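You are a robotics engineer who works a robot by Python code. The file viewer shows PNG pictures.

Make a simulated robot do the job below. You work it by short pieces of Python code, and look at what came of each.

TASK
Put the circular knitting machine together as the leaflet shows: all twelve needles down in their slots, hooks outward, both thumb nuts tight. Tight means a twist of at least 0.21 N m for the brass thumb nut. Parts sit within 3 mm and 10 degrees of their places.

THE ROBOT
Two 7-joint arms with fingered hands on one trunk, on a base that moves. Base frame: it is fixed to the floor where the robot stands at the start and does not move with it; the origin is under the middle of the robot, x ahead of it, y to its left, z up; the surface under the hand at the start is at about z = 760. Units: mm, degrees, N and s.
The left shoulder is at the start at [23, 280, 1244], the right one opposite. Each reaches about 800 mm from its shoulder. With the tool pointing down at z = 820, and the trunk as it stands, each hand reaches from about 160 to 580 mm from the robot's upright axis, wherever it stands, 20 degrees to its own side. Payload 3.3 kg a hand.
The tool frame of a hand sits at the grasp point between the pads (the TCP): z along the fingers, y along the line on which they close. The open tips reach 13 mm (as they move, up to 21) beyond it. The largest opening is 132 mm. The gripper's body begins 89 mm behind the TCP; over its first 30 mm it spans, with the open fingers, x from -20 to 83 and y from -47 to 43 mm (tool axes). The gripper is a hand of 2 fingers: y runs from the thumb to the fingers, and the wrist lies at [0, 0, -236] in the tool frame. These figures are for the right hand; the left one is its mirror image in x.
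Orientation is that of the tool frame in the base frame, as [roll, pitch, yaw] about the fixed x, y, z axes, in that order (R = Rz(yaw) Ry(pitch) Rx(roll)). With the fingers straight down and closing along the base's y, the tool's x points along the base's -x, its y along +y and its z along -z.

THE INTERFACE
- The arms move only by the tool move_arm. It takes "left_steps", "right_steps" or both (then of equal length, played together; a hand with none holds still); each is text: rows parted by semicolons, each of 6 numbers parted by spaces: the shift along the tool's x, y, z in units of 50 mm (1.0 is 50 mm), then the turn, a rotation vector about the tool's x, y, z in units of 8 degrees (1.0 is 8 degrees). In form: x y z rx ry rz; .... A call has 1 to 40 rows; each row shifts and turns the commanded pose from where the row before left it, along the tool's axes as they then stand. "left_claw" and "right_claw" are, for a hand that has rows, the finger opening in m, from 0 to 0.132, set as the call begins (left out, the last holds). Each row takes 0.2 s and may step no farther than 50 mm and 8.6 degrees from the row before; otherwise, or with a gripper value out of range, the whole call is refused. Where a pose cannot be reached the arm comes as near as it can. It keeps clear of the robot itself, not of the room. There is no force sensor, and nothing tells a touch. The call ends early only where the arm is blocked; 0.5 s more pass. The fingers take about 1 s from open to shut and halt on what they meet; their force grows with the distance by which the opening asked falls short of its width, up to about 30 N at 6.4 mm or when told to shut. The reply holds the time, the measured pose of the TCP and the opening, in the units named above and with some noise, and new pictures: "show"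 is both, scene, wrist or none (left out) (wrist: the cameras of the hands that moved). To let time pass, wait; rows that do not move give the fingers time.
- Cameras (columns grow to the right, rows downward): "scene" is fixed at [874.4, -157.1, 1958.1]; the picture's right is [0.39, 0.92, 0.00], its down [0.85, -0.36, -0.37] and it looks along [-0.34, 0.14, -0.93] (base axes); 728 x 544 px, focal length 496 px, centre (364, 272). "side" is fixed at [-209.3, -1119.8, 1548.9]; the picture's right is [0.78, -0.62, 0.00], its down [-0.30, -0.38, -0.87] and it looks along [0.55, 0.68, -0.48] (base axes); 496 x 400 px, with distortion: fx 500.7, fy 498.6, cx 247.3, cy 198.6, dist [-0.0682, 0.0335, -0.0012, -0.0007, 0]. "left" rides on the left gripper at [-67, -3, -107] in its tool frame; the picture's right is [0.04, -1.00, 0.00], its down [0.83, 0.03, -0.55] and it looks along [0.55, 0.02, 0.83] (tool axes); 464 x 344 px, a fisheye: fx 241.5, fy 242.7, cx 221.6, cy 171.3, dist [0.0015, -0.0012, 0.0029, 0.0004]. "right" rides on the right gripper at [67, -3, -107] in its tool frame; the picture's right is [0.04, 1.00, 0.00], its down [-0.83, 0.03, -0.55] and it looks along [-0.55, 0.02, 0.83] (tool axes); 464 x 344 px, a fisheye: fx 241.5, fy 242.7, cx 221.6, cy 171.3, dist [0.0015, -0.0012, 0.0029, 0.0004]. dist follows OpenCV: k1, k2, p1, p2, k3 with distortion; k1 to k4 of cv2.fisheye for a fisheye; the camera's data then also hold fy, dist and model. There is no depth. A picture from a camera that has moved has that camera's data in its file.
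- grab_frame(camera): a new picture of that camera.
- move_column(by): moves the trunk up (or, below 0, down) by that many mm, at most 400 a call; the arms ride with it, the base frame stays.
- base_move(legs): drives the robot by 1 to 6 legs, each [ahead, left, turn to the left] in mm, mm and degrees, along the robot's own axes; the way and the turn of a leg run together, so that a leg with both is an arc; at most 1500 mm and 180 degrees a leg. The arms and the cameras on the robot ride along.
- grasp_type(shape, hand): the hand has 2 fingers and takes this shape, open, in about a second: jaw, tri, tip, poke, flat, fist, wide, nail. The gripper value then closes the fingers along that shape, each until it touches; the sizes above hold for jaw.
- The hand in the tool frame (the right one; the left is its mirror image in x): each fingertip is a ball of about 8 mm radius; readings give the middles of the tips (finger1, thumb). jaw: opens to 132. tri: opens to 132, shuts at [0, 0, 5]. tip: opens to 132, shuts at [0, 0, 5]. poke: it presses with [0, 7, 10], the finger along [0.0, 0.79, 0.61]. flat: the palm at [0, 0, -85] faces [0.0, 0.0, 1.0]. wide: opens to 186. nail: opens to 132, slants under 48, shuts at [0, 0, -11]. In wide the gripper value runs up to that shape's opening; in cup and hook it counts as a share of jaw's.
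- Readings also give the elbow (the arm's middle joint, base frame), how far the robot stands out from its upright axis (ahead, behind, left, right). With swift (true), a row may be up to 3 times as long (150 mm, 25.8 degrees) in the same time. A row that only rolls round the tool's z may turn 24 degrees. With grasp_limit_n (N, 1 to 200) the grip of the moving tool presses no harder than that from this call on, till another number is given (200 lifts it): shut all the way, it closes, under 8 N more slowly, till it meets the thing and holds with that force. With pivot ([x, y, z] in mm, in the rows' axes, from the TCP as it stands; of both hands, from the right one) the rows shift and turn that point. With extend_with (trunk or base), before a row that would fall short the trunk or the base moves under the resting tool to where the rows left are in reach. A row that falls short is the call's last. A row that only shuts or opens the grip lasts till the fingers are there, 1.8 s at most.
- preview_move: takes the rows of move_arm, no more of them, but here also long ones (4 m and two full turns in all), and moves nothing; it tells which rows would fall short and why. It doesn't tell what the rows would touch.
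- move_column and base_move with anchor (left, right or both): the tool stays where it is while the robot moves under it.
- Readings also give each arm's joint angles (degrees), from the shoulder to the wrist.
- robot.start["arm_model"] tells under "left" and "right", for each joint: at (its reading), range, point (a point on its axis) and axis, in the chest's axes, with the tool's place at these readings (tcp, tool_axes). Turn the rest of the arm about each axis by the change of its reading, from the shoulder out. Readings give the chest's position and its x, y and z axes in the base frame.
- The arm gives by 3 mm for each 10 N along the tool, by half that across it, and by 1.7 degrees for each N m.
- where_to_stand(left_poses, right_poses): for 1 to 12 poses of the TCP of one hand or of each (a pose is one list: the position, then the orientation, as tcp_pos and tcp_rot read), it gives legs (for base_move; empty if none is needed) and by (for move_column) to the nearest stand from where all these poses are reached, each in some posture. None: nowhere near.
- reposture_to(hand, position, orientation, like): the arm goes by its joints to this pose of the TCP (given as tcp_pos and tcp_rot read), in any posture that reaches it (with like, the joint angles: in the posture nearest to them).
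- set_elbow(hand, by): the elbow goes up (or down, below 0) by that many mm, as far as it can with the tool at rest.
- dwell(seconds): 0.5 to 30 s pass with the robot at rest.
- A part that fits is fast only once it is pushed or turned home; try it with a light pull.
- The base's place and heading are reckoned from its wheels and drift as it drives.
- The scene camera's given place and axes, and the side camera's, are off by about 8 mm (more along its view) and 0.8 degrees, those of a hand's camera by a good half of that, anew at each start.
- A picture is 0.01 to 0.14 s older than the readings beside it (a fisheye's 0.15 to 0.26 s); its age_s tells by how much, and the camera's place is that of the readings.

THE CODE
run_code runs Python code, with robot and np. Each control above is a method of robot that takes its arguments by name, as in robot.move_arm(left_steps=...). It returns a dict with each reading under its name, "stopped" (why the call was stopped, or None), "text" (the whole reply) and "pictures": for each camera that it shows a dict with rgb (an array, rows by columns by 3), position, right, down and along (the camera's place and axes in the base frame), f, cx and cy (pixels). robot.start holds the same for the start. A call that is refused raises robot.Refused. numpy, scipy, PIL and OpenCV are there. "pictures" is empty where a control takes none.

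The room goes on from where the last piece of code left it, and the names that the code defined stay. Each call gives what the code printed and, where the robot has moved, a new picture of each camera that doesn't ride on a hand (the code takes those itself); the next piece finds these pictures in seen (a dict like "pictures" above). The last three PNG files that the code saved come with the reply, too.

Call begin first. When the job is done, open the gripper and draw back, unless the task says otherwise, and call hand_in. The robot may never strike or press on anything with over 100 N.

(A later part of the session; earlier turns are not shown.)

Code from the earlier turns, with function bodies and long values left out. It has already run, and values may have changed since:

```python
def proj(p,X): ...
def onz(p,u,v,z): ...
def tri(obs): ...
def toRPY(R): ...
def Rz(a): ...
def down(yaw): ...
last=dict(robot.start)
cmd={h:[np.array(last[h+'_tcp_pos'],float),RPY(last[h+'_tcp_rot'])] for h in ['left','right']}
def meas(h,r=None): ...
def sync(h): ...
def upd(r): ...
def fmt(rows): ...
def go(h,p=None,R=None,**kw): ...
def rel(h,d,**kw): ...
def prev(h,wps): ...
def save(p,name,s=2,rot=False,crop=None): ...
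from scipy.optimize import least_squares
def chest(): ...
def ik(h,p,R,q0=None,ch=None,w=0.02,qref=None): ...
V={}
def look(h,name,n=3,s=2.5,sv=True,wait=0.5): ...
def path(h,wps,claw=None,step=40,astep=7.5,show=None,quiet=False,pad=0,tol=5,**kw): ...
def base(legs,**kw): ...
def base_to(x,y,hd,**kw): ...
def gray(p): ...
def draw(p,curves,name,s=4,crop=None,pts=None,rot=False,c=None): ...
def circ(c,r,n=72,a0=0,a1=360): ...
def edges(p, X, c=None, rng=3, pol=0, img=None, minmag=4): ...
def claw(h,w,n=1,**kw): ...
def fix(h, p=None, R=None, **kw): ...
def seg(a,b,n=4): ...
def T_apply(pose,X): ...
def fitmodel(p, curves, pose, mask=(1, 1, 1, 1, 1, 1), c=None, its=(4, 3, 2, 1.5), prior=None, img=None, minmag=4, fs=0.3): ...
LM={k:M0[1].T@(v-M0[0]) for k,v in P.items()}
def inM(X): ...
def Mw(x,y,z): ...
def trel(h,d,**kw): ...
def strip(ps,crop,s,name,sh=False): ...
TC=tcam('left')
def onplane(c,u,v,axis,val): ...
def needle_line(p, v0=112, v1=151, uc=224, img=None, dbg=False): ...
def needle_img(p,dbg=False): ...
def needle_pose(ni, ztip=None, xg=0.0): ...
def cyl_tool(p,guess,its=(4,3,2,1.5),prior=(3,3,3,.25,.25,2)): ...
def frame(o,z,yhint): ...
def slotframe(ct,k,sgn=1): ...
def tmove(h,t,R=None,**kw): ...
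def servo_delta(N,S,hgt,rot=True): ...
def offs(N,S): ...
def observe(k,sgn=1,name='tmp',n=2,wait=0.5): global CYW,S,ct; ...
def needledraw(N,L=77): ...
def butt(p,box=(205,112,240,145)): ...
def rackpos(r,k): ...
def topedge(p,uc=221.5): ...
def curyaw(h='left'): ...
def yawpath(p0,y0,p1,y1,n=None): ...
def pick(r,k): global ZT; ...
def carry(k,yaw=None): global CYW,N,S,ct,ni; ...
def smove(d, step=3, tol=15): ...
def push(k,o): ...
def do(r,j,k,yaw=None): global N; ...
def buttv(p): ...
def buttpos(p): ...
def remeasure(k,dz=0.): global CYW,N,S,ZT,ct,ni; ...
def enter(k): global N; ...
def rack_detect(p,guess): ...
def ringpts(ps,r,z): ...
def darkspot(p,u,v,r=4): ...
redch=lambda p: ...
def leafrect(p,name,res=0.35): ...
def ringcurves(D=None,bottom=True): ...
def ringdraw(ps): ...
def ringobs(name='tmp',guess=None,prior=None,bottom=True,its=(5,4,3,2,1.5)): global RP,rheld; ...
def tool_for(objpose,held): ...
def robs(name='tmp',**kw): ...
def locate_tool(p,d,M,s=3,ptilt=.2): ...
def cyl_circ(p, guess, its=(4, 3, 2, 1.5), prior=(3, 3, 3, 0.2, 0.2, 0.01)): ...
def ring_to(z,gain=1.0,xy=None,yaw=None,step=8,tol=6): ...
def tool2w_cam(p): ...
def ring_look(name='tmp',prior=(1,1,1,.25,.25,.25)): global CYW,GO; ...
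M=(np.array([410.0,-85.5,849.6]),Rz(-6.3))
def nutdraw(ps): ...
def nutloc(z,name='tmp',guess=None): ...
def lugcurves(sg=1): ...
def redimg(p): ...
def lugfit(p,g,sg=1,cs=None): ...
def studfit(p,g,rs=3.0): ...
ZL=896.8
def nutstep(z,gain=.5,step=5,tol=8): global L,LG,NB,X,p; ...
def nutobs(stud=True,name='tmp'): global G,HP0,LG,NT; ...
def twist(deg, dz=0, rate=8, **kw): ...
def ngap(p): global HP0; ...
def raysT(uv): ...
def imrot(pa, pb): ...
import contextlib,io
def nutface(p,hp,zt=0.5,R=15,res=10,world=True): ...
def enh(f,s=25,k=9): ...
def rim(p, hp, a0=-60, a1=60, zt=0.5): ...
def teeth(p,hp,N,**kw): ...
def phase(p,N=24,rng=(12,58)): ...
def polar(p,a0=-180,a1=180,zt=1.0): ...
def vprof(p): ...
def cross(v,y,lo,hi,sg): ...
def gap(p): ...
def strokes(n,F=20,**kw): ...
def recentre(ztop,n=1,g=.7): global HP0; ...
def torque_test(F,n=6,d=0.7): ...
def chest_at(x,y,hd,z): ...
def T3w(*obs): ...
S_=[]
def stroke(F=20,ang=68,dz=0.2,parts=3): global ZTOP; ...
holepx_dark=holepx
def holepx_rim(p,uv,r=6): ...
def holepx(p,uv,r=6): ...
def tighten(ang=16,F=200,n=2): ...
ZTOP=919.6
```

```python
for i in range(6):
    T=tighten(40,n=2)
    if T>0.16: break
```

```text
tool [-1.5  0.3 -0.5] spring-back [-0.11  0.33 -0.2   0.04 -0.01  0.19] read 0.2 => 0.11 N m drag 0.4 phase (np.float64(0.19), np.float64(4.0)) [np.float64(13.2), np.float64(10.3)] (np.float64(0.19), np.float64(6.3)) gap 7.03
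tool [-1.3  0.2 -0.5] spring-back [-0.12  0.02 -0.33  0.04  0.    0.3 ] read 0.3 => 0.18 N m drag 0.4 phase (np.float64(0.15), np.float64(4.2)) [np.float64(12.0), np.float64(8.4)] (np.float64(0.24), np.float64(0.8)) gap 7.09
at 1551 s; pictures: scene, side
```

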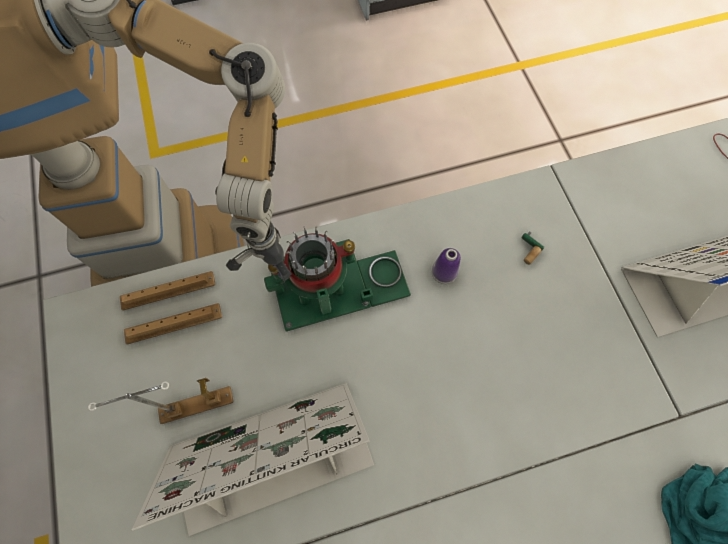

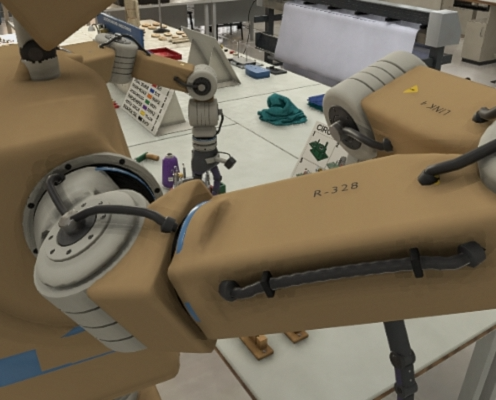

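```python
for i in range(5):
    T=tighten(30,n=3)
    if T>0.29: break
```

```text
tool [-1.6  0.  -2. ] spring-back [-0.11  0.08 -0.36  0.04 -0.01  0.4 ] read 0.4 => 0.23 N m drag 0.0 phase (np.float64(0.18), np.float64(3.8)) [np.float64(9.7), np.float64(7.5), np.float64(5.9)] (np.float64(0.07), np.float64(2.2)) gap 6.46
tool [-1.1  0.2 -1.4] spring-back [-0.08  0.06 -0.66 -0.12  0.01  0.55] read 0.5 => 0.32 N m drag 0.4 phase (np.float64(0.21), np.float64(4.7)) [np.float64(6.1), np.float64(4.9), np.float64(13.7)] (np.float64(0.08), np.float64(0.0)) gap 6.91
at 1580 s; pictures: scene, side
```

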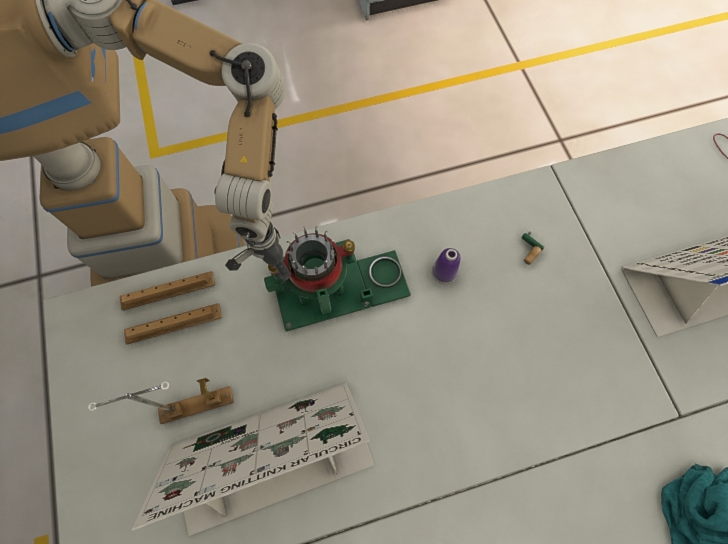

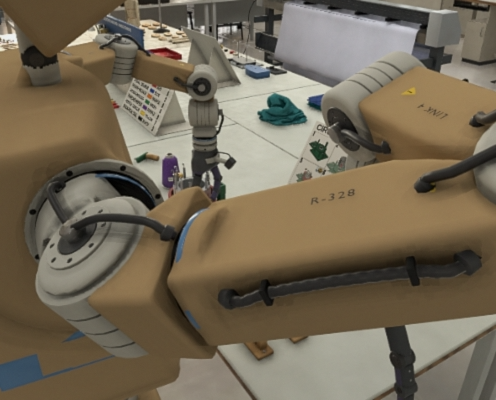

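```python
T=tighten(15,n=3)
```

```text
tool [-1.1  0.5 -0.8] spring-back [ 2.2   1.14 -0.17  0.01  0.16  0.2 ] read 0.2 => 0.12 N m drag 2.1 phase (np.float64(0.1), np.float64(1.0)) [np.float64(9.8), np.float64(3.7), np.float64(0.3)] (np.float64(0.14), np.float64(14.5)) gap 6.92
at 1591 s; pictures: scene, side
```

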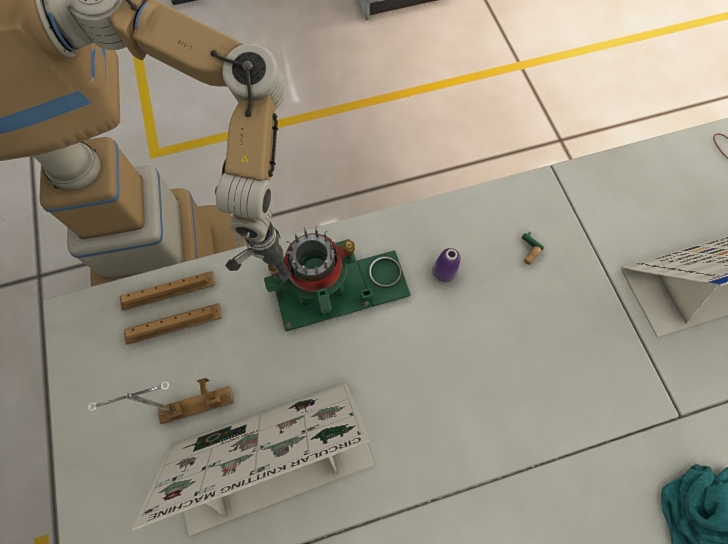

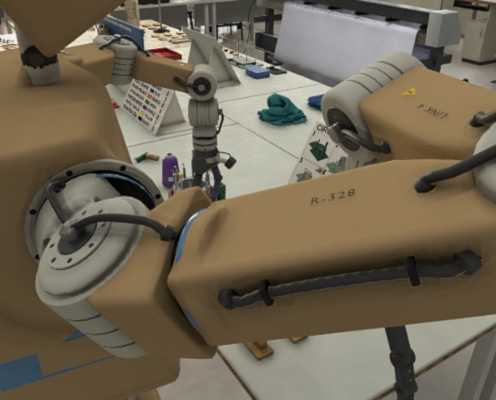

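```python
twist(-4,0)
T=tighten(18,n=6)
```

```text
twist -4 yaw 114.9 err(tool) [ 0.09 -0.1   0.  ] lag [ 0.3  0.1 -0.5] open 36.4 [[-0.2, 25.3, 5.3], [-0.5, -27.2, 5.5]] 
tool [-0.6  0.1  0.1] spring-back [-3.24  0.44 -0.2  -0.07 -0.22  0.17] read 0.2 => 0.10 N m drag 2.4 phase (np.float64(0.14), np.float64(2.5)) [np.float64(2.1), np.float64(14.9), np.float64(0.5), np.float64(0.5), np.float64(9.4), np.float64(7.4)] (np.float64(0.16), np.float64(10.1)) gap 7.05
at 1606 s; pictures: scene, side
```

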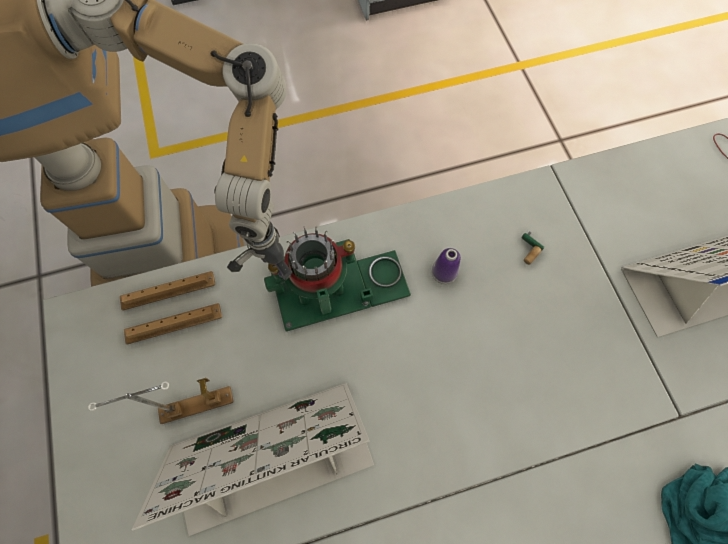

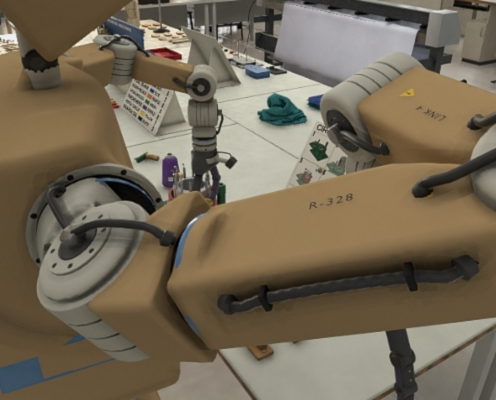

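```python
def ttest(maxang=14,d=1.5,F=200,stop=0.52):
    z,t=recentre(ZTOP,n=2)
    pa=look('left','tmp',sv=False,n=3);ph=phase(pa)[1]
    dd=((ph-4.0+7.5)%15)-7.5
    with contextlib.redirect_stdout(io.StringIO()): twist(dd,0)
    pa=look('left','tmp',sv=False,n=3);print('start phase',phase(pa),t.round(1))
    upd(robot.move_arm(left_steps=fmt([np.zeros(6)]*2),left_claw=0,grasp_limit_n=F))
    qp=look('left','tmp',sv=False,n=2);y0=last['left_tcp_rot'][2];P0=meas('left')[0];a=0;print('open',last['left_opening'])
    while a<maxang:
        with contextlib.redirect_stdout(io.StringIO()): twist(d,0,rate=d/2)
        a+=d;q=look('left','tmp',sv=False,n=2);lag=a-(y0-last['left_tcp_rot'][2]);x=imrot(qp,q)[0];qp=q
        print('cmd %.1f lag %.1f shift %s phase %s'%(a,lag,x[:2].round(2),phase(q)))
        if lag>=stop: break
    yb=last['left_tcp_rot'][2]
    upd(robot.move_arm(left_steps=fmt([np.zeros(6)]*2),left_claw=0.036))
    pc=look('left','tmp',sv=False,n=2);x=imrot(q,pc)[0]
    print('spring-back',x.round(2),'read',round(yb-last['left_tcp_rot'][2],2),'=> %.2f N m'%(x[5]/1.7))
    with contextlib.redirect_stdout(io.StringIO()): twist(-a,0)
    print('phase after',phase(look('left','tmp',sv=False,n=3)))
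ttest(10)
```

```text
start phase (np.float64(0.24), np.float64(2.8)) [-1.6  0.7 -0.8]
open 24.4
cmd 1.5 lag -0.1 shift [ 0.08 -0.15] phase (np.float64(0.19), np.float64(4.1))
cmd 3.0 lag 0.4 shift [0.05 0.03] phase (np.float64(0.09), np.float64(5.0))
cmd 4.5 lag 0.4 shift [ 0.1  -0.03] phase (np.float64(0.05), np.float64(12.9))
cmd 6.0 lag 0.6 shift [0.09 0.01] phase (np.float64(0.15), np.float64(14.8))
spring-back [ 0.05 -0.04 -0.3   0.04 -0.03  0.52] read 0.5 => 0.30 N m
phase after (np.float64(0.23), np.float64(4.6))
at 1619 s; pictures: scene, side
```

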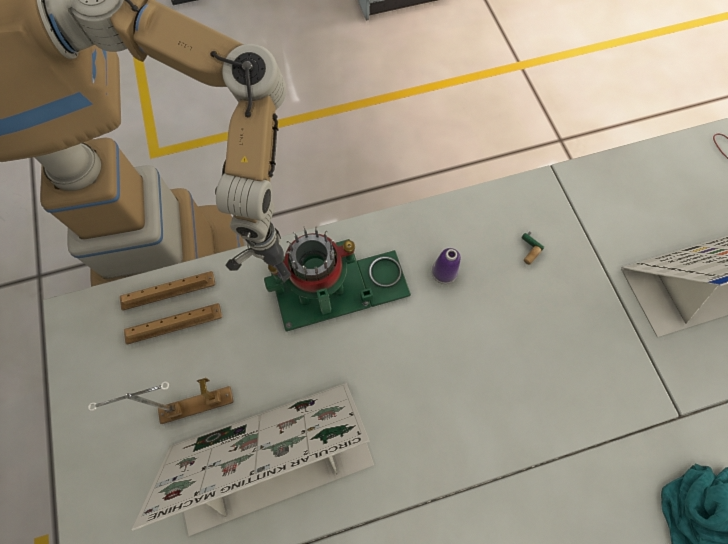

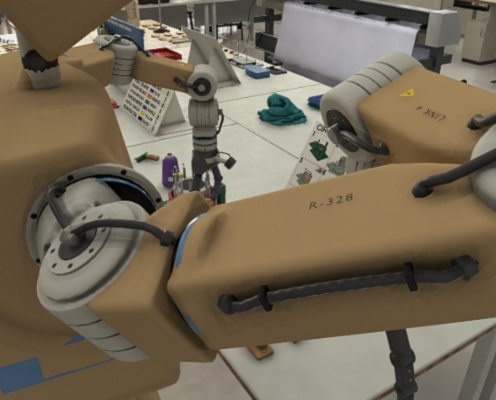

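```python
sync('left');twist(25,0);sync('left')
rel('left',[0,0,30],step=10);rel('left',[0,-10,70],step=25)
P0=cmd['left'][0];yw=toRPY(cmd['left'][1])[2];print(yw)
NL=np.array([421.2,0.3,919.4])
wps=yawpath(P0,yw,NL+[0,10,105],-96.3)+[(NL+[0,0,45],down(-96.3))]
r=prev('left',wps)
path('left',wps,claw=42,step=25)
holepx_rimv=holepx
p=look('left','tmp',sv=False);c=tool2w_cam(p)
draw(p,nutdraw((NL,np.eye(3))),'a',s=3,c=c)
```

```text
twist 25 yaw 84.9 err(tool) [0.   0.17 0.1 ] lag [ 0.2 -0.2 -0.3] open 36.2 [[0.1, 25.6, 4.8], [0.2, -26.8, 5.5]] 
left pos [ 401.2 -173.4  947.7] rot [-179.9    0.1   85. ] err [0.1 1.6 0.8] aerr [0.  0.  0.1] open 36.2 q [  96.   60. -110.   88.  -75.    3.  125.] t 1621.1
left pos [ 402.2 -184.9 1019. ] rot [-180.     0.1   85. ] err [1.1 0.1 2.1] aerr [-0.01 -0.1   0.1 ] open 36.2 q [ 112.   58. -118.   92.  -80.   10.  129.] t 1622.2
84.9
every row is in reach
left fingertips at the last pose, as now bent (base frame): [[396.0, 3.0, 962.0], [448.0, -2.0, 962.0]]
left pos [421.6   0.9 967.3] rot [179.8  -0.1 -96.1] err [0.4 0.6 2.9] aerr [-0.08  0.21  0.2 ] open 42.0 q [ 103.   58. -134.   46.  -69.   28.  -94.] t 1629.0
at 1630 s; pictures: scene, side, a.png
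```

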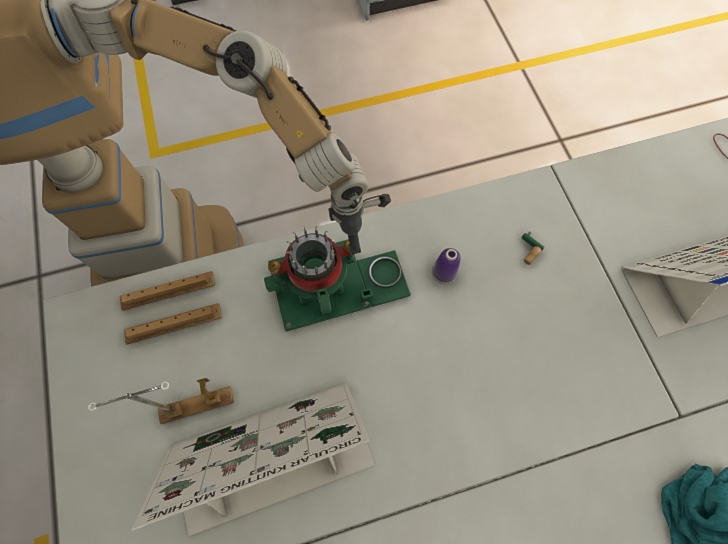

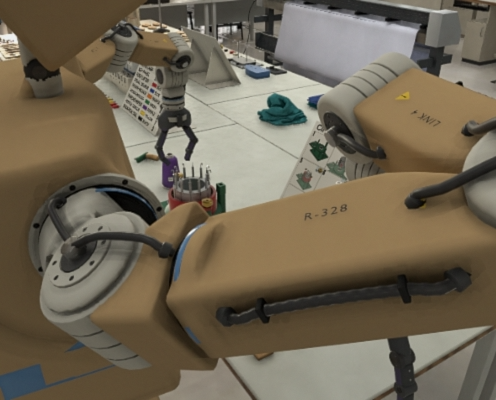

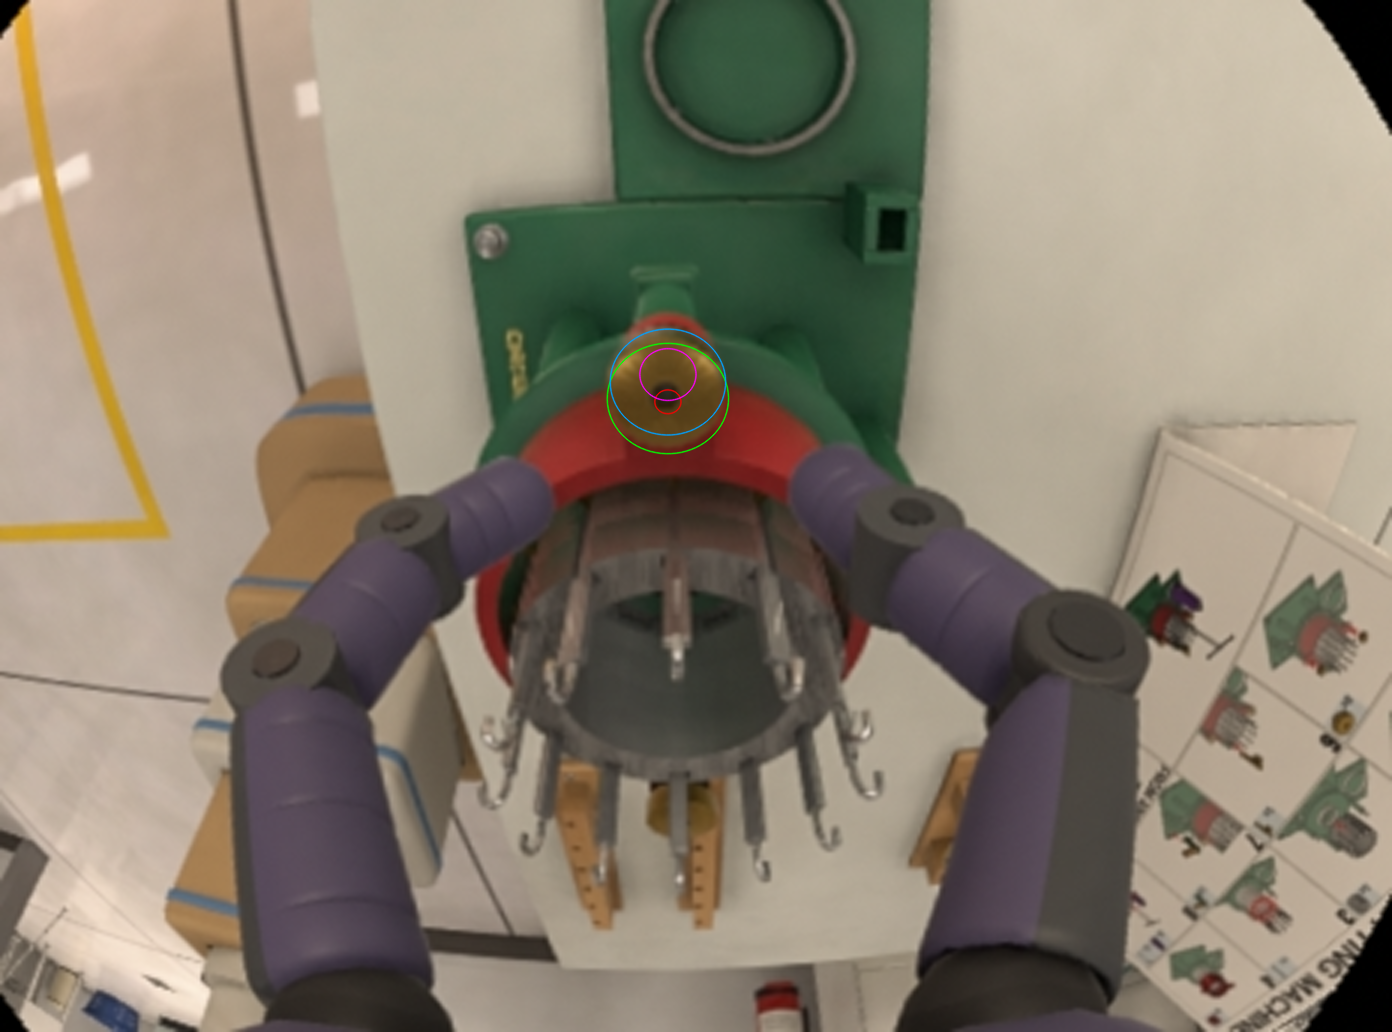

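```python
holepx=holepx_dark
SG=1;SLO=np.array([-0.63,-1.6]);NL=NL+[0,1.4,0];LG=np.r_[NL[:2]-SLO,ZL]
fix('left',NL+[0,0,15],down(-96.3),step=10)
p,X,t=nutloc(919.4,guess=NL)
trel('left',[(t[0]+.9)*.7,t[1]*.7,t[2]+0.3],step=4)
claw('left',36,2)
twist(-22,0);sync('left')
p=look('left','tmp',sv=False);print(holepx_dark(p,(222,171)),holepx_rim(p,(222,171)),ngap(p))
save(p,'a',6,crop=(150,110,300,220))
```

```text
left pos [422.6   1.4 934.4] rot [179.9  -0.1 -96.1] err [ 1.4 -0.3  0. ] aerr [-0.09  0.11  0.2 ] open 42.0 q [  95.   57. -128.   42.  -67.   26.  -95.] t 1631.3
nut [422.62   1.68 919.4 ] tool [-0.48  0.2  15.  ] [[0.0, 29.0, 4.8], [0.0, -29.1, 5.6]]
left pos [421.3   2.4 920. ] rot [180.   -0.1 -96.2] err [0.27 0.98 0.9 ] aerr [-0.1   0.01  0.1 ] open 42.0 q [  92.   57. -128.   41.  -65.   27.  -94.] t 1633.0
open 36.8 [[-0.4, 28.3, 5.9], [-0.5, -28.2, 4.8]]  
twist -22 yaw -74.4 err(tool) [0.3 0.  0.1] lag [0.5 1.1 0.6] open 35.9 [[0.7, 25.7, 5.0], [0.0, -27.2, 5.3]] 
[221.95 169.86] [221.7  168.72] (np.float64(919.384381060956), array([-0.74,  0.41,  0.21]), array([421.06,   4.56, 896.8 ]), np.float64(0.5953780662540764))
at 1636 s; pictures: scene, side, a.png
```

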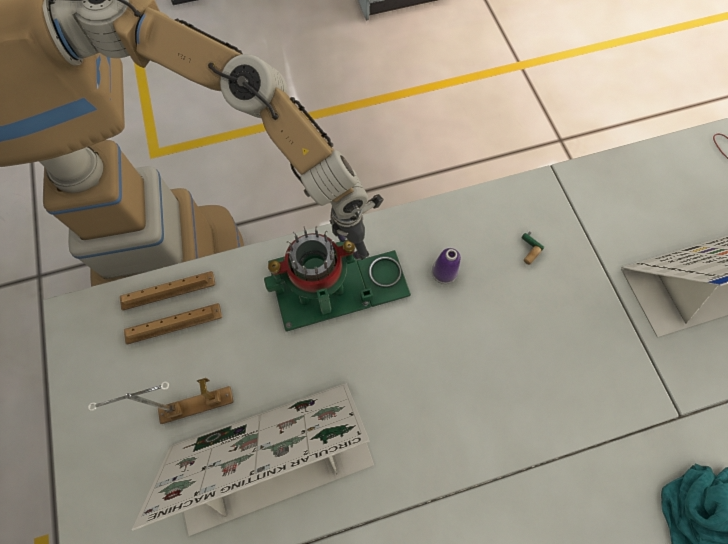

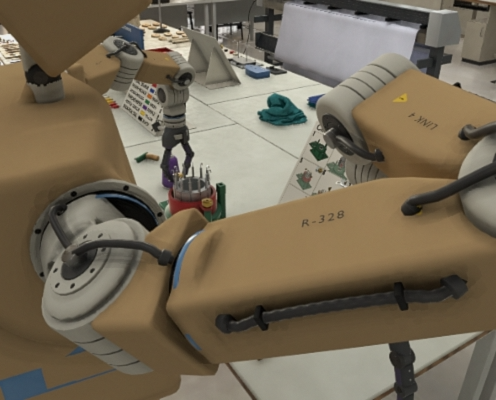

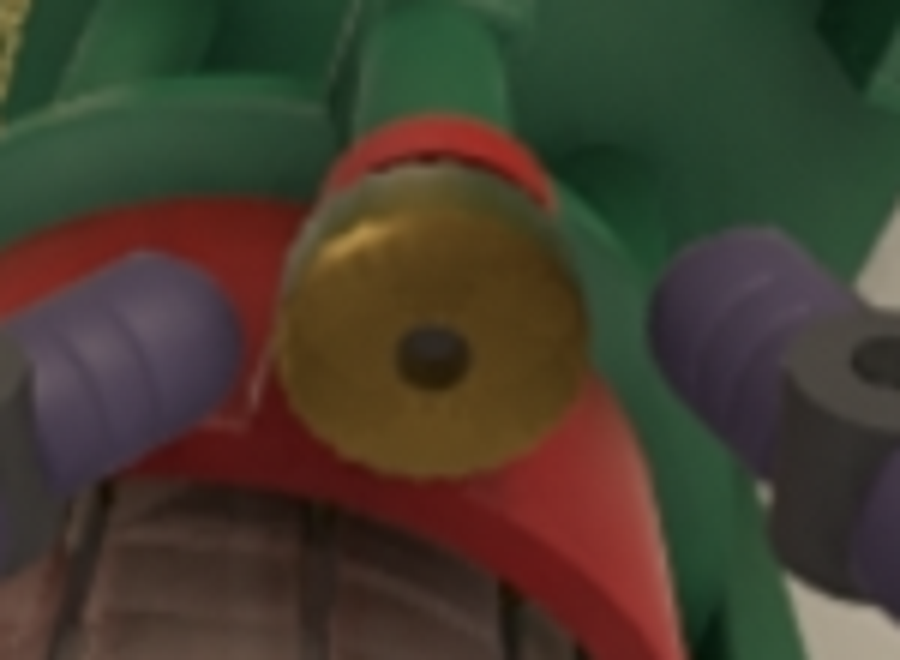

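```python
holepx=holepx_rimv;ZTOP=919.4
ttest(10)
```

```text
start phase (np.float64(0.17), np.float64(3.1)) [-1.4 -0.1 -1.4]
open 23.1
cmd 1.5 lag 0.1 shift [-0.08 -0.01] phase (np.float64(0.24), np.float64(3.1))
cmd 3.0 lag 0.3 shift [-0.15  0.1 ] phase (np.float64(0.16), np.float64(2.4))
cmd 4.5 lag 0.8 shift [ 0.1  -0.02] phase (np.float64(0.19), np.float64(0.5))
spring-back [-0.56  0.86 -0.76 -0.07 -0.01  0.67] read 0.9 => 0.40 N m
phase after (np.float64(0.16), np.float64(3.6))
at 1647 s; pictures: scene, side
```

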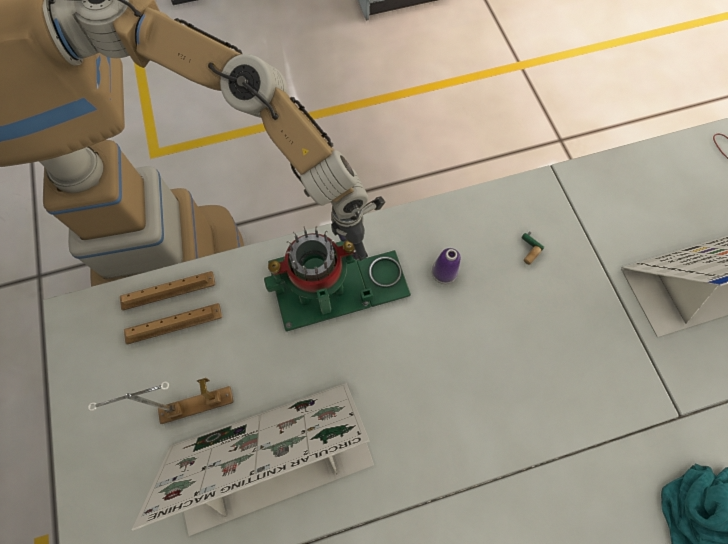

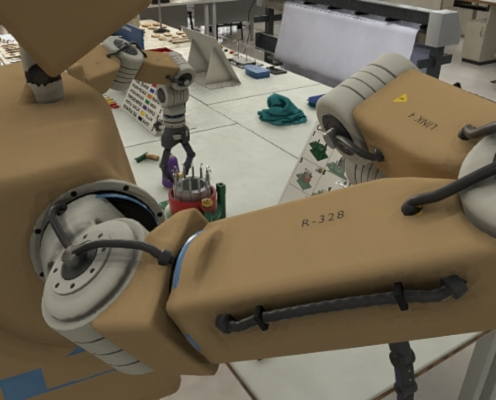

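```python
sync('left');twist(22,0);sync('left')
rel('left',[0,0,30],step=10);rel('left',[0,5,85],step=25)
holepx=holepx_dark
c0,A0=chest();b0=np.array(last['robot x, y, heading']);print(c0,b0)
FS=T_apply(M,LM['fs'][None])[0];MS=T_apply(M,LM['ms'][None])[0];print(FS,MS)
for st in [(40,-370,-30,1290),(40,-370,-30,1330),(20,-380,-25,1290),(0,-380,-30,1300),(20,-350,-35,1300)]:
    ch=chest_at(*st);print(st)
    for P,yw in (([600,-412,845],-186.3),([600,-412,930],-186.3),(FS+[0,0,55],-186.3),(FS+[0,0,120],-186.3)):
        q,e=ik('left',np.array(P,float),down(yw),q0=[90,30,-118,60,-60,15,-100],ch=ch);print('   ',q.round(0),round(e,1))
```

```text
twist 22 yaw -101.2 err(tool) [ 0.01 -0.06  0.2 ] lag [-0.2 -0.4 -0.1] open 35.9 [[-0.1, 25.8, 5.9], [-0.1, -27.2, 3.5]] 
left pos [421.6   1.6 949.1] rot [-179.8    0.1 -101. ] err [ 0.8  0.7 -0.2] aerr [-0.02 -0.1   0.2 ] open 35.9 q [  97.   58. -128.   44.  -68.   26. -100.] t 1649.0
left pos [ 421.4    6.2 1033.5] rot [-179.8    0.1 -101. ] err [ 0.6  0.3 -0.8] aerr [-0.02 -0.1   0.2 ] open 35.9 q [ 111.   56. -134.   40.  -81.   27. -108.] t 1650.4
[ -60.4 -547.5 1301.6] [ -64.  -547.2  -11.8]
[497.35 -94.97 901.19] [505.91   9.13 806.46]
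(40, -370, -30, 1290)
    [  81.    0. -138.   30.  -53.   34. -111.] 0.0
    [  94.    8. -127.   47.  -64.   27. -112.] 0.0
    [ 104.   81. -112.  119.  -81.   -3. -119.] 0.0
    [ 148.   77. -147.  123.  -84.    9. -116.] 0.0
(40, -370, -30, 1330)
    [  73.   -4. -147.   19.  -44.   40. -107.] 2.8
    [  88.    5. -128.   39.  -62.   27. -115.] 0.0
    [  88.   80. -106.  115.  -74.   -8. -122.] 0.0
    [ 119.   81. -123.  121.  -84.    1. -118.] 0.0
(20, -380, -25, 1290)
    [  78.   -6. -147.   20.  -45.   42. -110.] 13.7
    [  90.   -6. -147.   25.  -55.   48. -113.] 3.8
    [ 109.   70. -121.  108.  -75.    2. -125.] 0.0
    [ 129.   68. -132.  111.  -80.   11. -123.] 0.0
(0, -380, -30, 1300)
    [  77.   -0. -147.   19.  -44.   42. -110.] 11.0
    [  88.   -0. -147.   24.  -55.   48. -114.] 0.7
    [ 103.   78. -115.  106.  -77.   -1. -129.] 0.0
    [ 133.   76. -135.  110.  -84.    7. -126.] 0.0
(20, -350, -35, 1300)
    [  80.    3. -144.   27.  -47.   39. -106.] 0.0
    [  92.   11. -128.   43.  -64.   28. -113.] 0.0
    [  90.   86.  -99.  118.  -82.   -5. -119.] 0.0
    [ 144.   78. -147.  121.  -84.    7. -114.] 11.1
at 1650 s; pictures: scene, side
```

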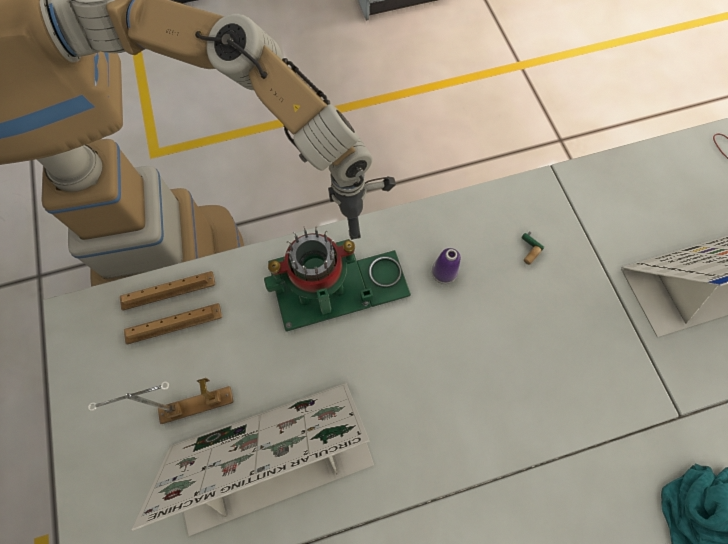

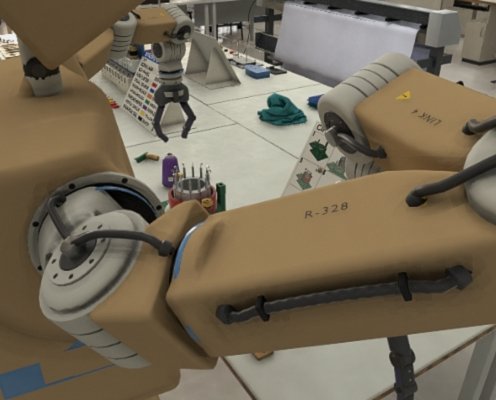

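```python
path('left',yawpath(cmd['left'][0],-101,np.array([380,-180,1045]),-165))
base([[0,190,0],[0,0,-18.2]])
base_to(40,-370,-30)
```

```text
left pos [ 379.9 -179.9 1043.3] rot [ 179.9    0.2 -165. ] err [-0.1  0.1 -1.7] aerr [ 0.15 -0.17  0.  ] open 35.9 q [ 121.   61. -123.  100.  -81.   12. -118.] t 1653.3
None [] [-27.1, -361.0, -30.4] [448.0, 286.0, 596.0, 532.0]
left pos [ 512.6 -155.4 1043.7] rot [179.8   0.1 176.6] err [0. 0. 0.] aerr [0. 0. 0.] open 35.9 q [ 121.   61. -123.  100.  -81.   12. -117.] t 1655.9
right pos [  80.2 -738.7 1107.1] rot [179.9   0.  149.8] err [0. 0. 0.] aerr [0. 0. 0.] open 131.8 q [ 122.   46. -100.  136.  -83.   25.   90.] t 1655.9
None [] [37.5, -372.3, -30.1] [450.0, 291.0, 597.0, 531.0]
left pos [ 581.  -163.8 1042.9] rot [179.9   0.  176.6] err [0. 0. 0.] aerr [0. 0. 0.] open 35.9 q [ 121.   61. -123.  100.  -81.   12. -118.] t 1657.4
right pos [ 149.1 -748.3 1105.9] rot [-179.9   -0.2  149.7] err [0. 0. 0.] aerr [0. 0. 0.] open 131.8 q [ 122.   45. -100.  136.  -83.   25.   90.] t 1657.4
at 1657 s; pictures: scene, side
```

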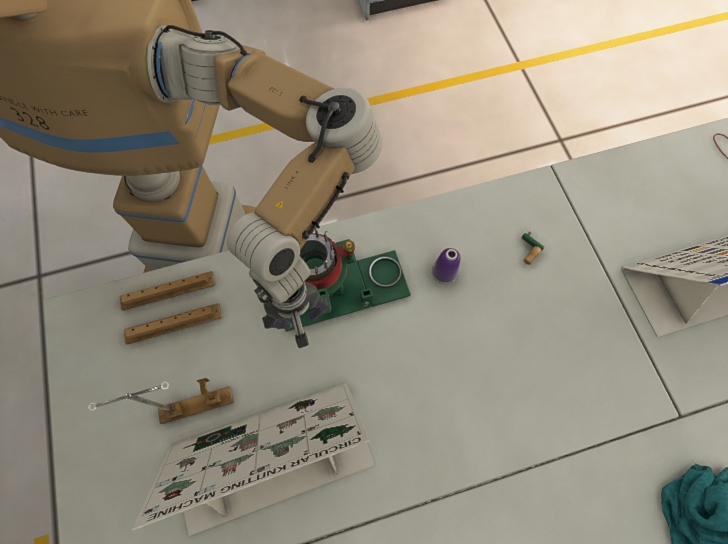

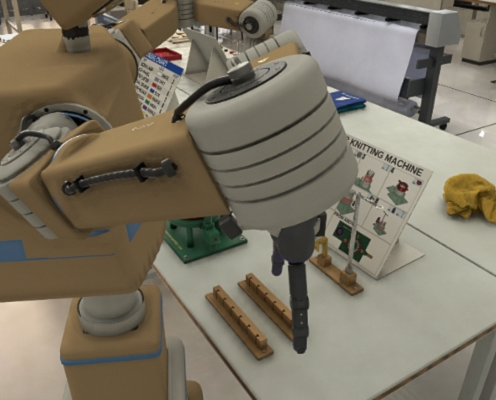

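```python
YF=173.7
path('left',[(FS+[45,-5,100],down(YF)),(FS+[25,-3,45],down(YF))],step=25)
p=look('left','f1',s=3)
go('left',FS+[0,0,45],down(YF),step=15)
p=look('left','f2',s=3)
```

```text
left pos [523.2 -96.8 944.9] rot [180.   0. 174.] err [ 0.85  1.17 -1.29] aerr [ 0.  -0.   0.3] open 35.9 q [ 114.   78. -133.  112.  -70.   -3. -123.] t 1659.4
left pos [496.  -95.2 946.5] rot [179.9   0.3 173.6] err [-1.35 -0.23  0.31] aerr [ 0.07 -0.31 -0.1 ] open 35.9 q [ 115.   82. -132.  119.  -73.   -6. -121.] t 1660.9
at 1661 s; pictures: scene, side, f1.png, f2.png
```

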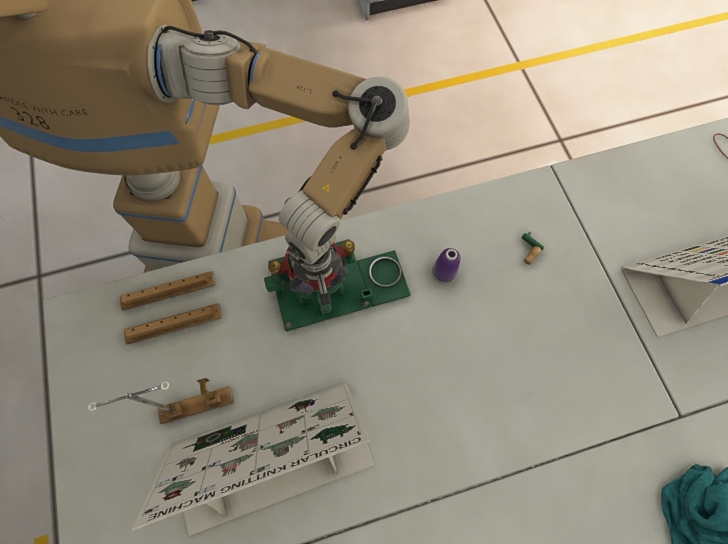

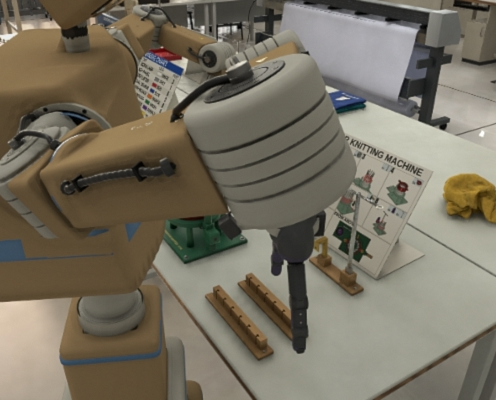

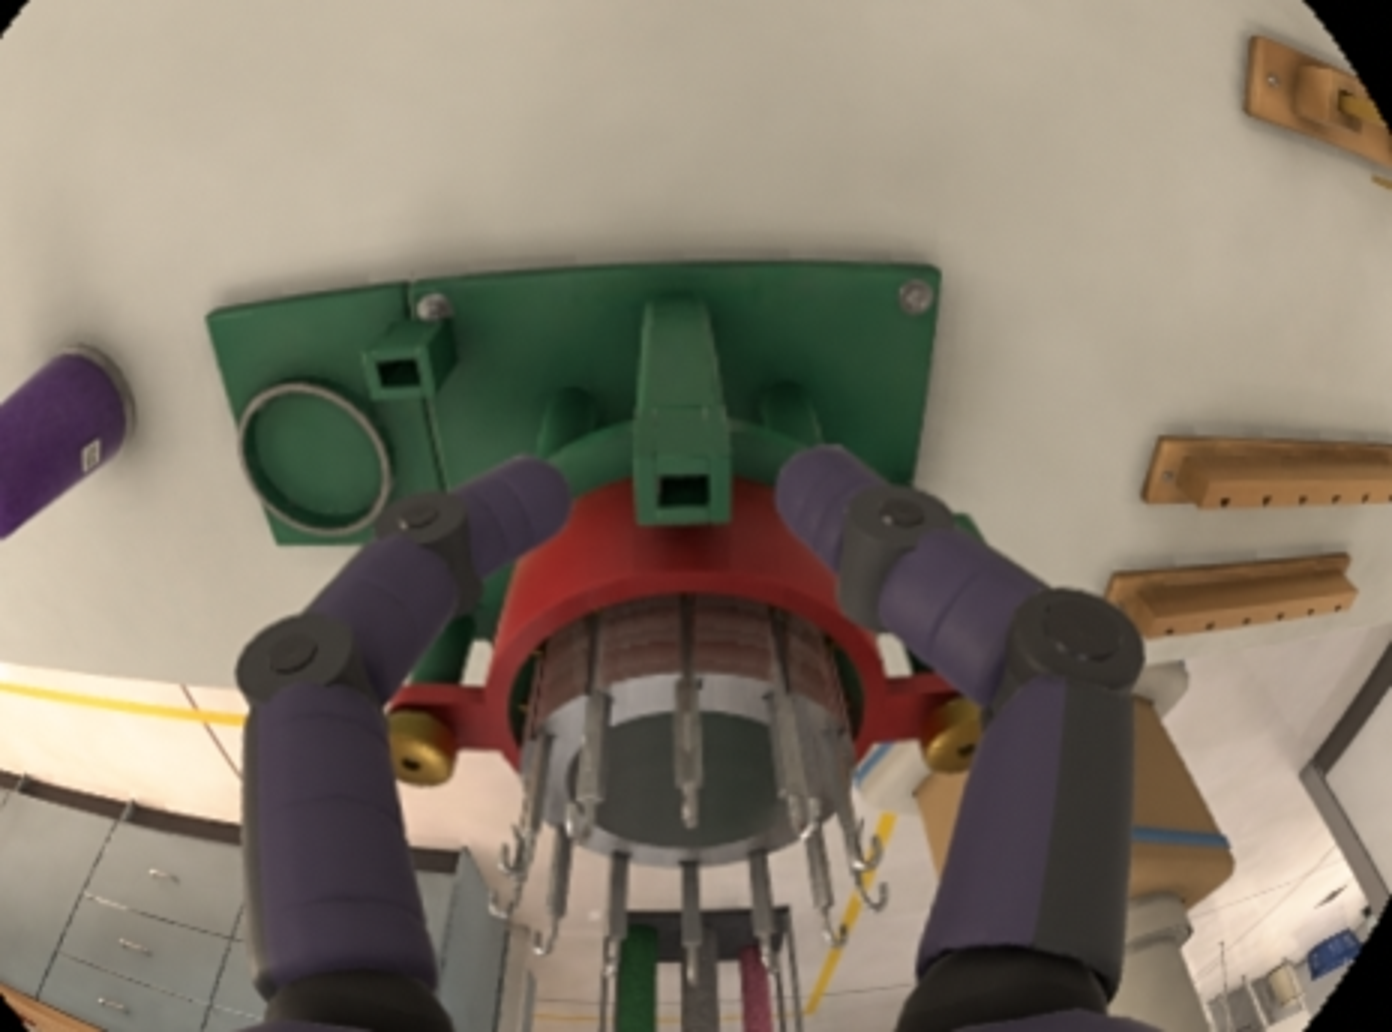

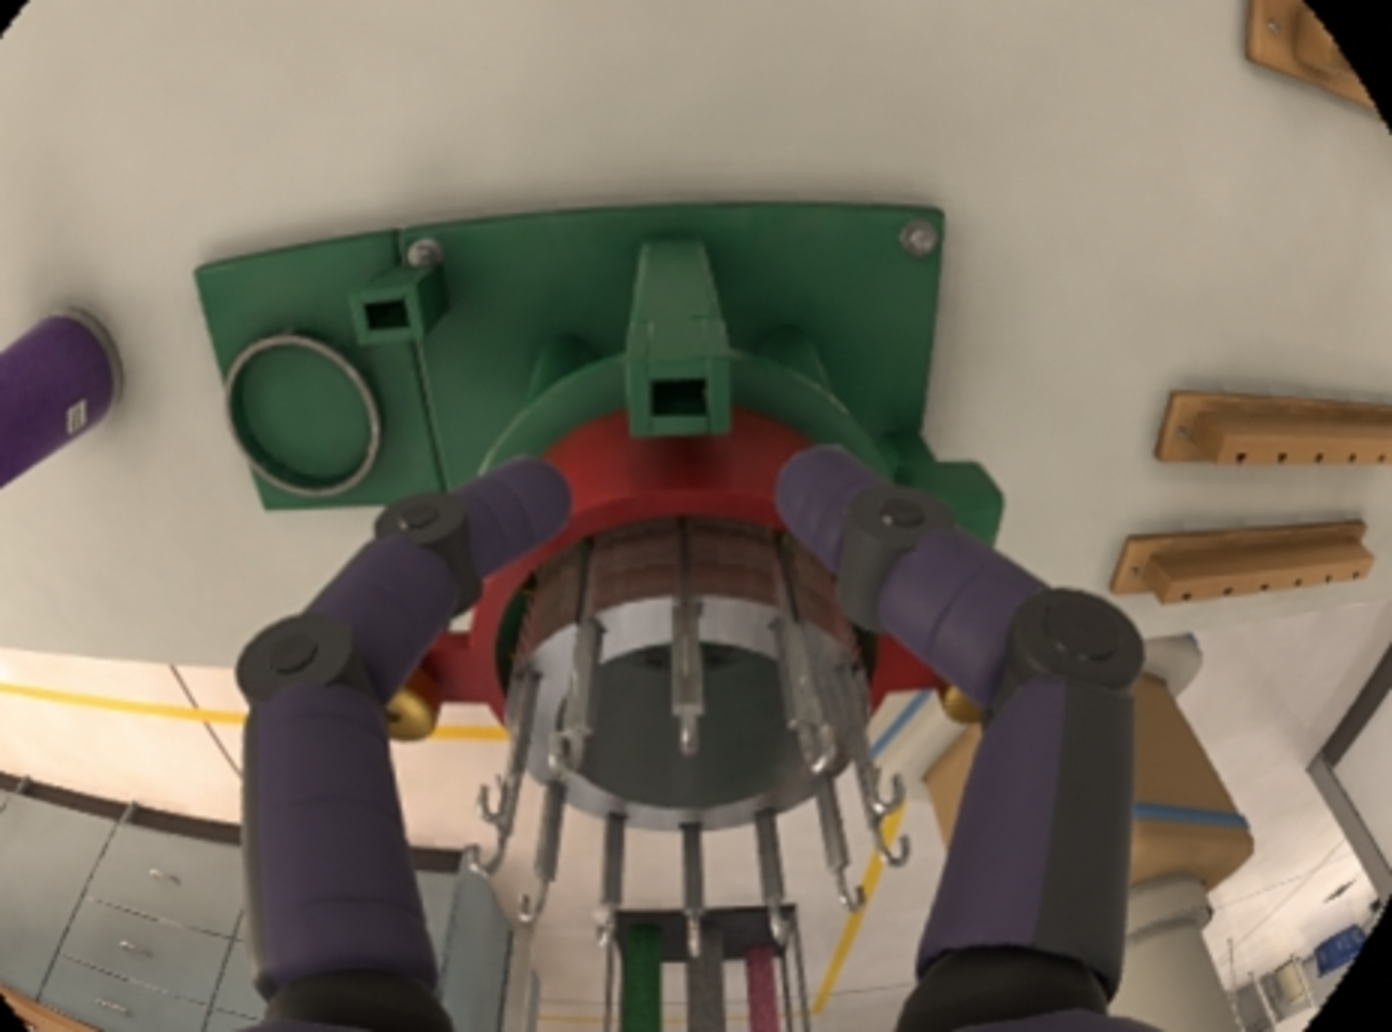

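```python
def rectc(a,b,z=0,n=8,m=0.22):
    # four sides of a rectangle, half sizes a (x) and b (y), corners left out
    return [seg([a,-b*(1-m),z],[a,b*(1-m),z],n),seg([a*(1-m),b,z],[-a*(1-m),b,z],n),seg([-a,b*(1-m),z],[-a,-b*(1-m),z],n),seg([-a*(1-m),-b,z],[a*(1-m),-b,z],n)]
def rectp(a,b,z=0): return np.array([[a,b,z],[-a,b,z],[-a,-b,z],[a,-b,z],[a,b,z]],float)
def fitrect(p,t,R,a,b,its=(4,3,2,1.5),img=None,sides=(0,1,2,3),minmag=3):
    # each side on its own: returns centre, half sizes, yaw change
    c=tool2w_cam(p);g=gray(p) if img is None else img;x=np.array([0,0,0,a,b],float)
    for rg in its:
        ob=[]
        for k,S in enumerate(rectc(x[3],x[4])):
            if k not in sides: continue
            X=t+R@[x[0],x[1],0]+S@(R@Rz(x[2])).T
            for i,q,n,w in edges(p,X,c=c,rng=rg,pol=0,img=g,minmag=minmag): ob.append((k,R.T@(onz(c,*q,t[2])-t)))
        def f(y):
            r=[]
            for k,P in ob:
                Q=Rz(-y[2])@(P-[y[0],y[1],0]);r.append([Q[0]-y[3],Q[1]-y[4],-Q[0]-y[3],-Q[1]-y[4]][k])
            return np.r_[r,(y[3:]-[a,b])*.02,y[2]*.02]
        x=least_squares(f,x,loss='cauchy',f_scale=.2).x
    return t+R@[x[0],x[1],0],x[3:],x[2]
X=T3w(('f1',682,491),('f2',678,398));T3w(('f1',915,297),('f2',919,238));T3w(('f1',433,308),('f2',424,252));T3w(('f1',398,374),('f2',385,315))
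ims=[]
for k,(U,W) in (('f1',(682,491)),('f2',(678,398))):
    p=V[k];c=tool2w_cam(p);t=onz(c,U/3,W/3,901.5)
    ti,si,yi=fitrect(p,t,M[1],4.6,6.6);to,so,yo=fitrect(p,t,M[1],9.5,11.5,its=(3,2,1.5));print(ti,si,yi,'|',to,so,yo)
    ims.append(draw(p,[ti+rectp(*si)@(M[1]@Rz(yi)).T,to+rectp(*so)@(M[1]@Rz(yo)).T],None,s=12,crop=(U//3-25,W//3-25,U//3+25,W//3+20),c=c))
save(np.hstack(ims),'a',1)
```

```text
[497.9 -96.4 897.6] [[-0.2, 0.0], [0.2, -0.0]]
[ 496.3 -198.1  762.1] [[-0.2, -0.0], [0.2, 0.0]]
[521.8   0.6 770.7] [[-0.0, 0.0], [0.0, -0.0]]
[507.7   9.2 804.1] [[-0.2, 0.1], [0.2, -0.1]]
[500.26 -97.37 901.5 ] [4.36 5.9 ] -0.06912906614180983 | [500.22 -96.78 901.5 ] [ 9.54 11.71] 0.38022447709981405
[499.76 -96.48 901.5 ] [4.46 6.12] -1.0794767106767866 | [499.89 -96.45 901.5 ] [ 9.52 11.56] 0.3424524480724451
at 1661 s; pictures: a.png
```

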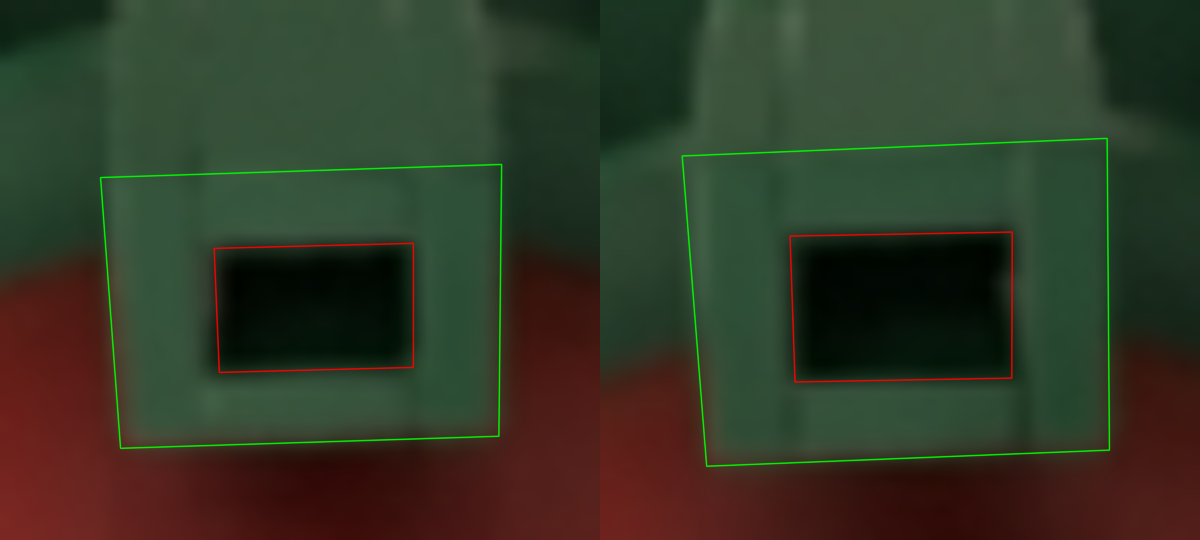

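```python
FS0=np.array([499.8,-96.6,901.5]);ob=[]
def sockobs(p,t,a=4.45,b=6.1):
    ti,si,yi=fitrect(p,t,M[1],a,b);c=tool2w_cam(p);return ti,si,yi,(c,*proj(c,ti[None])[0])
for k in ('f1','f2'): ob.append(sockobs(V[k],FS0)[3])
for d,yw in (([8,0,32],45),([8,0,32],-40),([8,0,32],0),([10,0,32],45),([10,0,32],-40),([10,0,32],0)):
    go('left',FS0+d,down(YF+yw*(0.8)),quiet=True)
    p=look('left','tmp',sv=False,n=2);ti,si,yi,o=sockobs(p,FS0);ob.append(o);print(ti,si,round(yi,2))
FS1,res=tri(ob);print(FS1,np.round(res,1).tolist())
```

```text
[498.98 -97.02 901.5 ] [4.5  6.31] -0.17
[498.54 -97.25 901.5 ] [4.47 6.31] -0.4
[499.75 -97.57 901.5 ] [4.43 5.9 ] 0.28
[498.9  -96.73 901.5 ] [4.45 6.24] 0.22
[498.13 -97.88 901.5 ] [4.42 6.34] -0.35
[498.21 -98.08 901.5 ] [4.4  5.87] -0.89
[498.21 -97.23 899.85] [[0.1, 1.2], [1.4, 0.9], [-0.2, -0.2], [0.2, -0.9], [-0.2, 0.9], [0.2, -0.1], [-0.9, -0.8], [-1.3, -1.1]]
at 1675 s; pictures: scene, side
```

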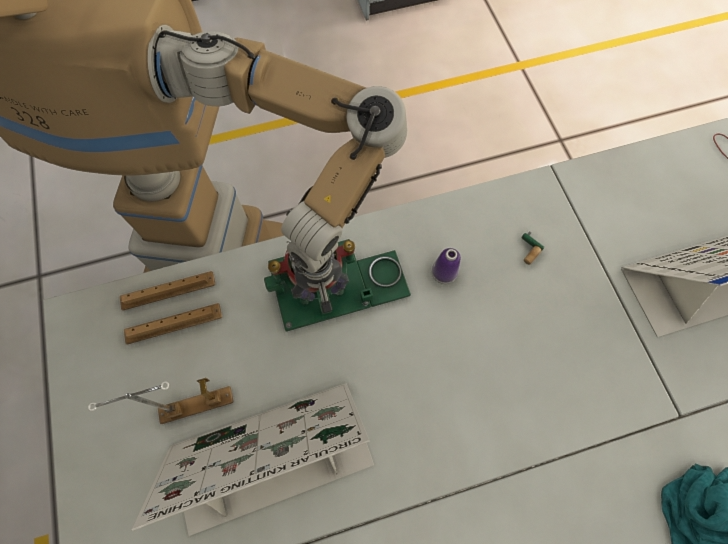

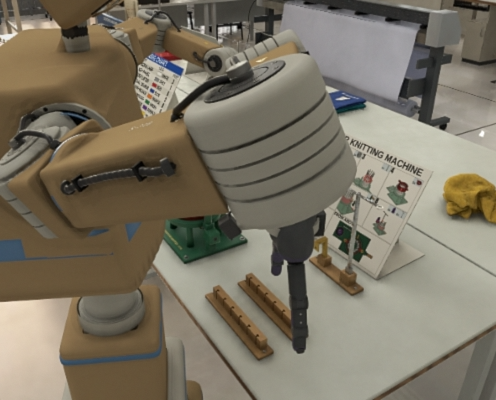

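```python
FS=np.array([498.4,-97.2,900.3])
sc=seen['scene']
for z in (1000,1020):
    print([onz(sc,u,v,z).round(0) for u,v in ((92.5,406),(129,396),(165,385))])
go('left',FS+[40,-10,110],down(YF),step=25)
wps=[(np.array([555,-250,1010.]),down(240)),(np.array([560,-300,990.]),down(263.7))]
r=prev('left',wps)
```

```text
[array([ 571., -583., 1000.]), array([ 579., -516., 1000.]), array([ 585., -448., 1000.])]
[array([ 577., -574., 1020.]), array([ 585., -508., 1020.]), array([ 591., -442., 1020.])]
left pos [ 536.4 -107.5 1009.6] rot [-179.9    0.4  173.7] err [-2.  -0.3 -0.7] aerr [-0.14 -0.39 -0.  ] open 35.9 q [ 114.   77. -116.  112.  -85.    3. -123.] t 1676.0
every row is in reach
left fingertips at the last pose, as now bent (base frame): [[534.0, -298.0, 984.0], [586.0, -303.0, 987.0]]
at 1676 s; pictures: scene, side
```

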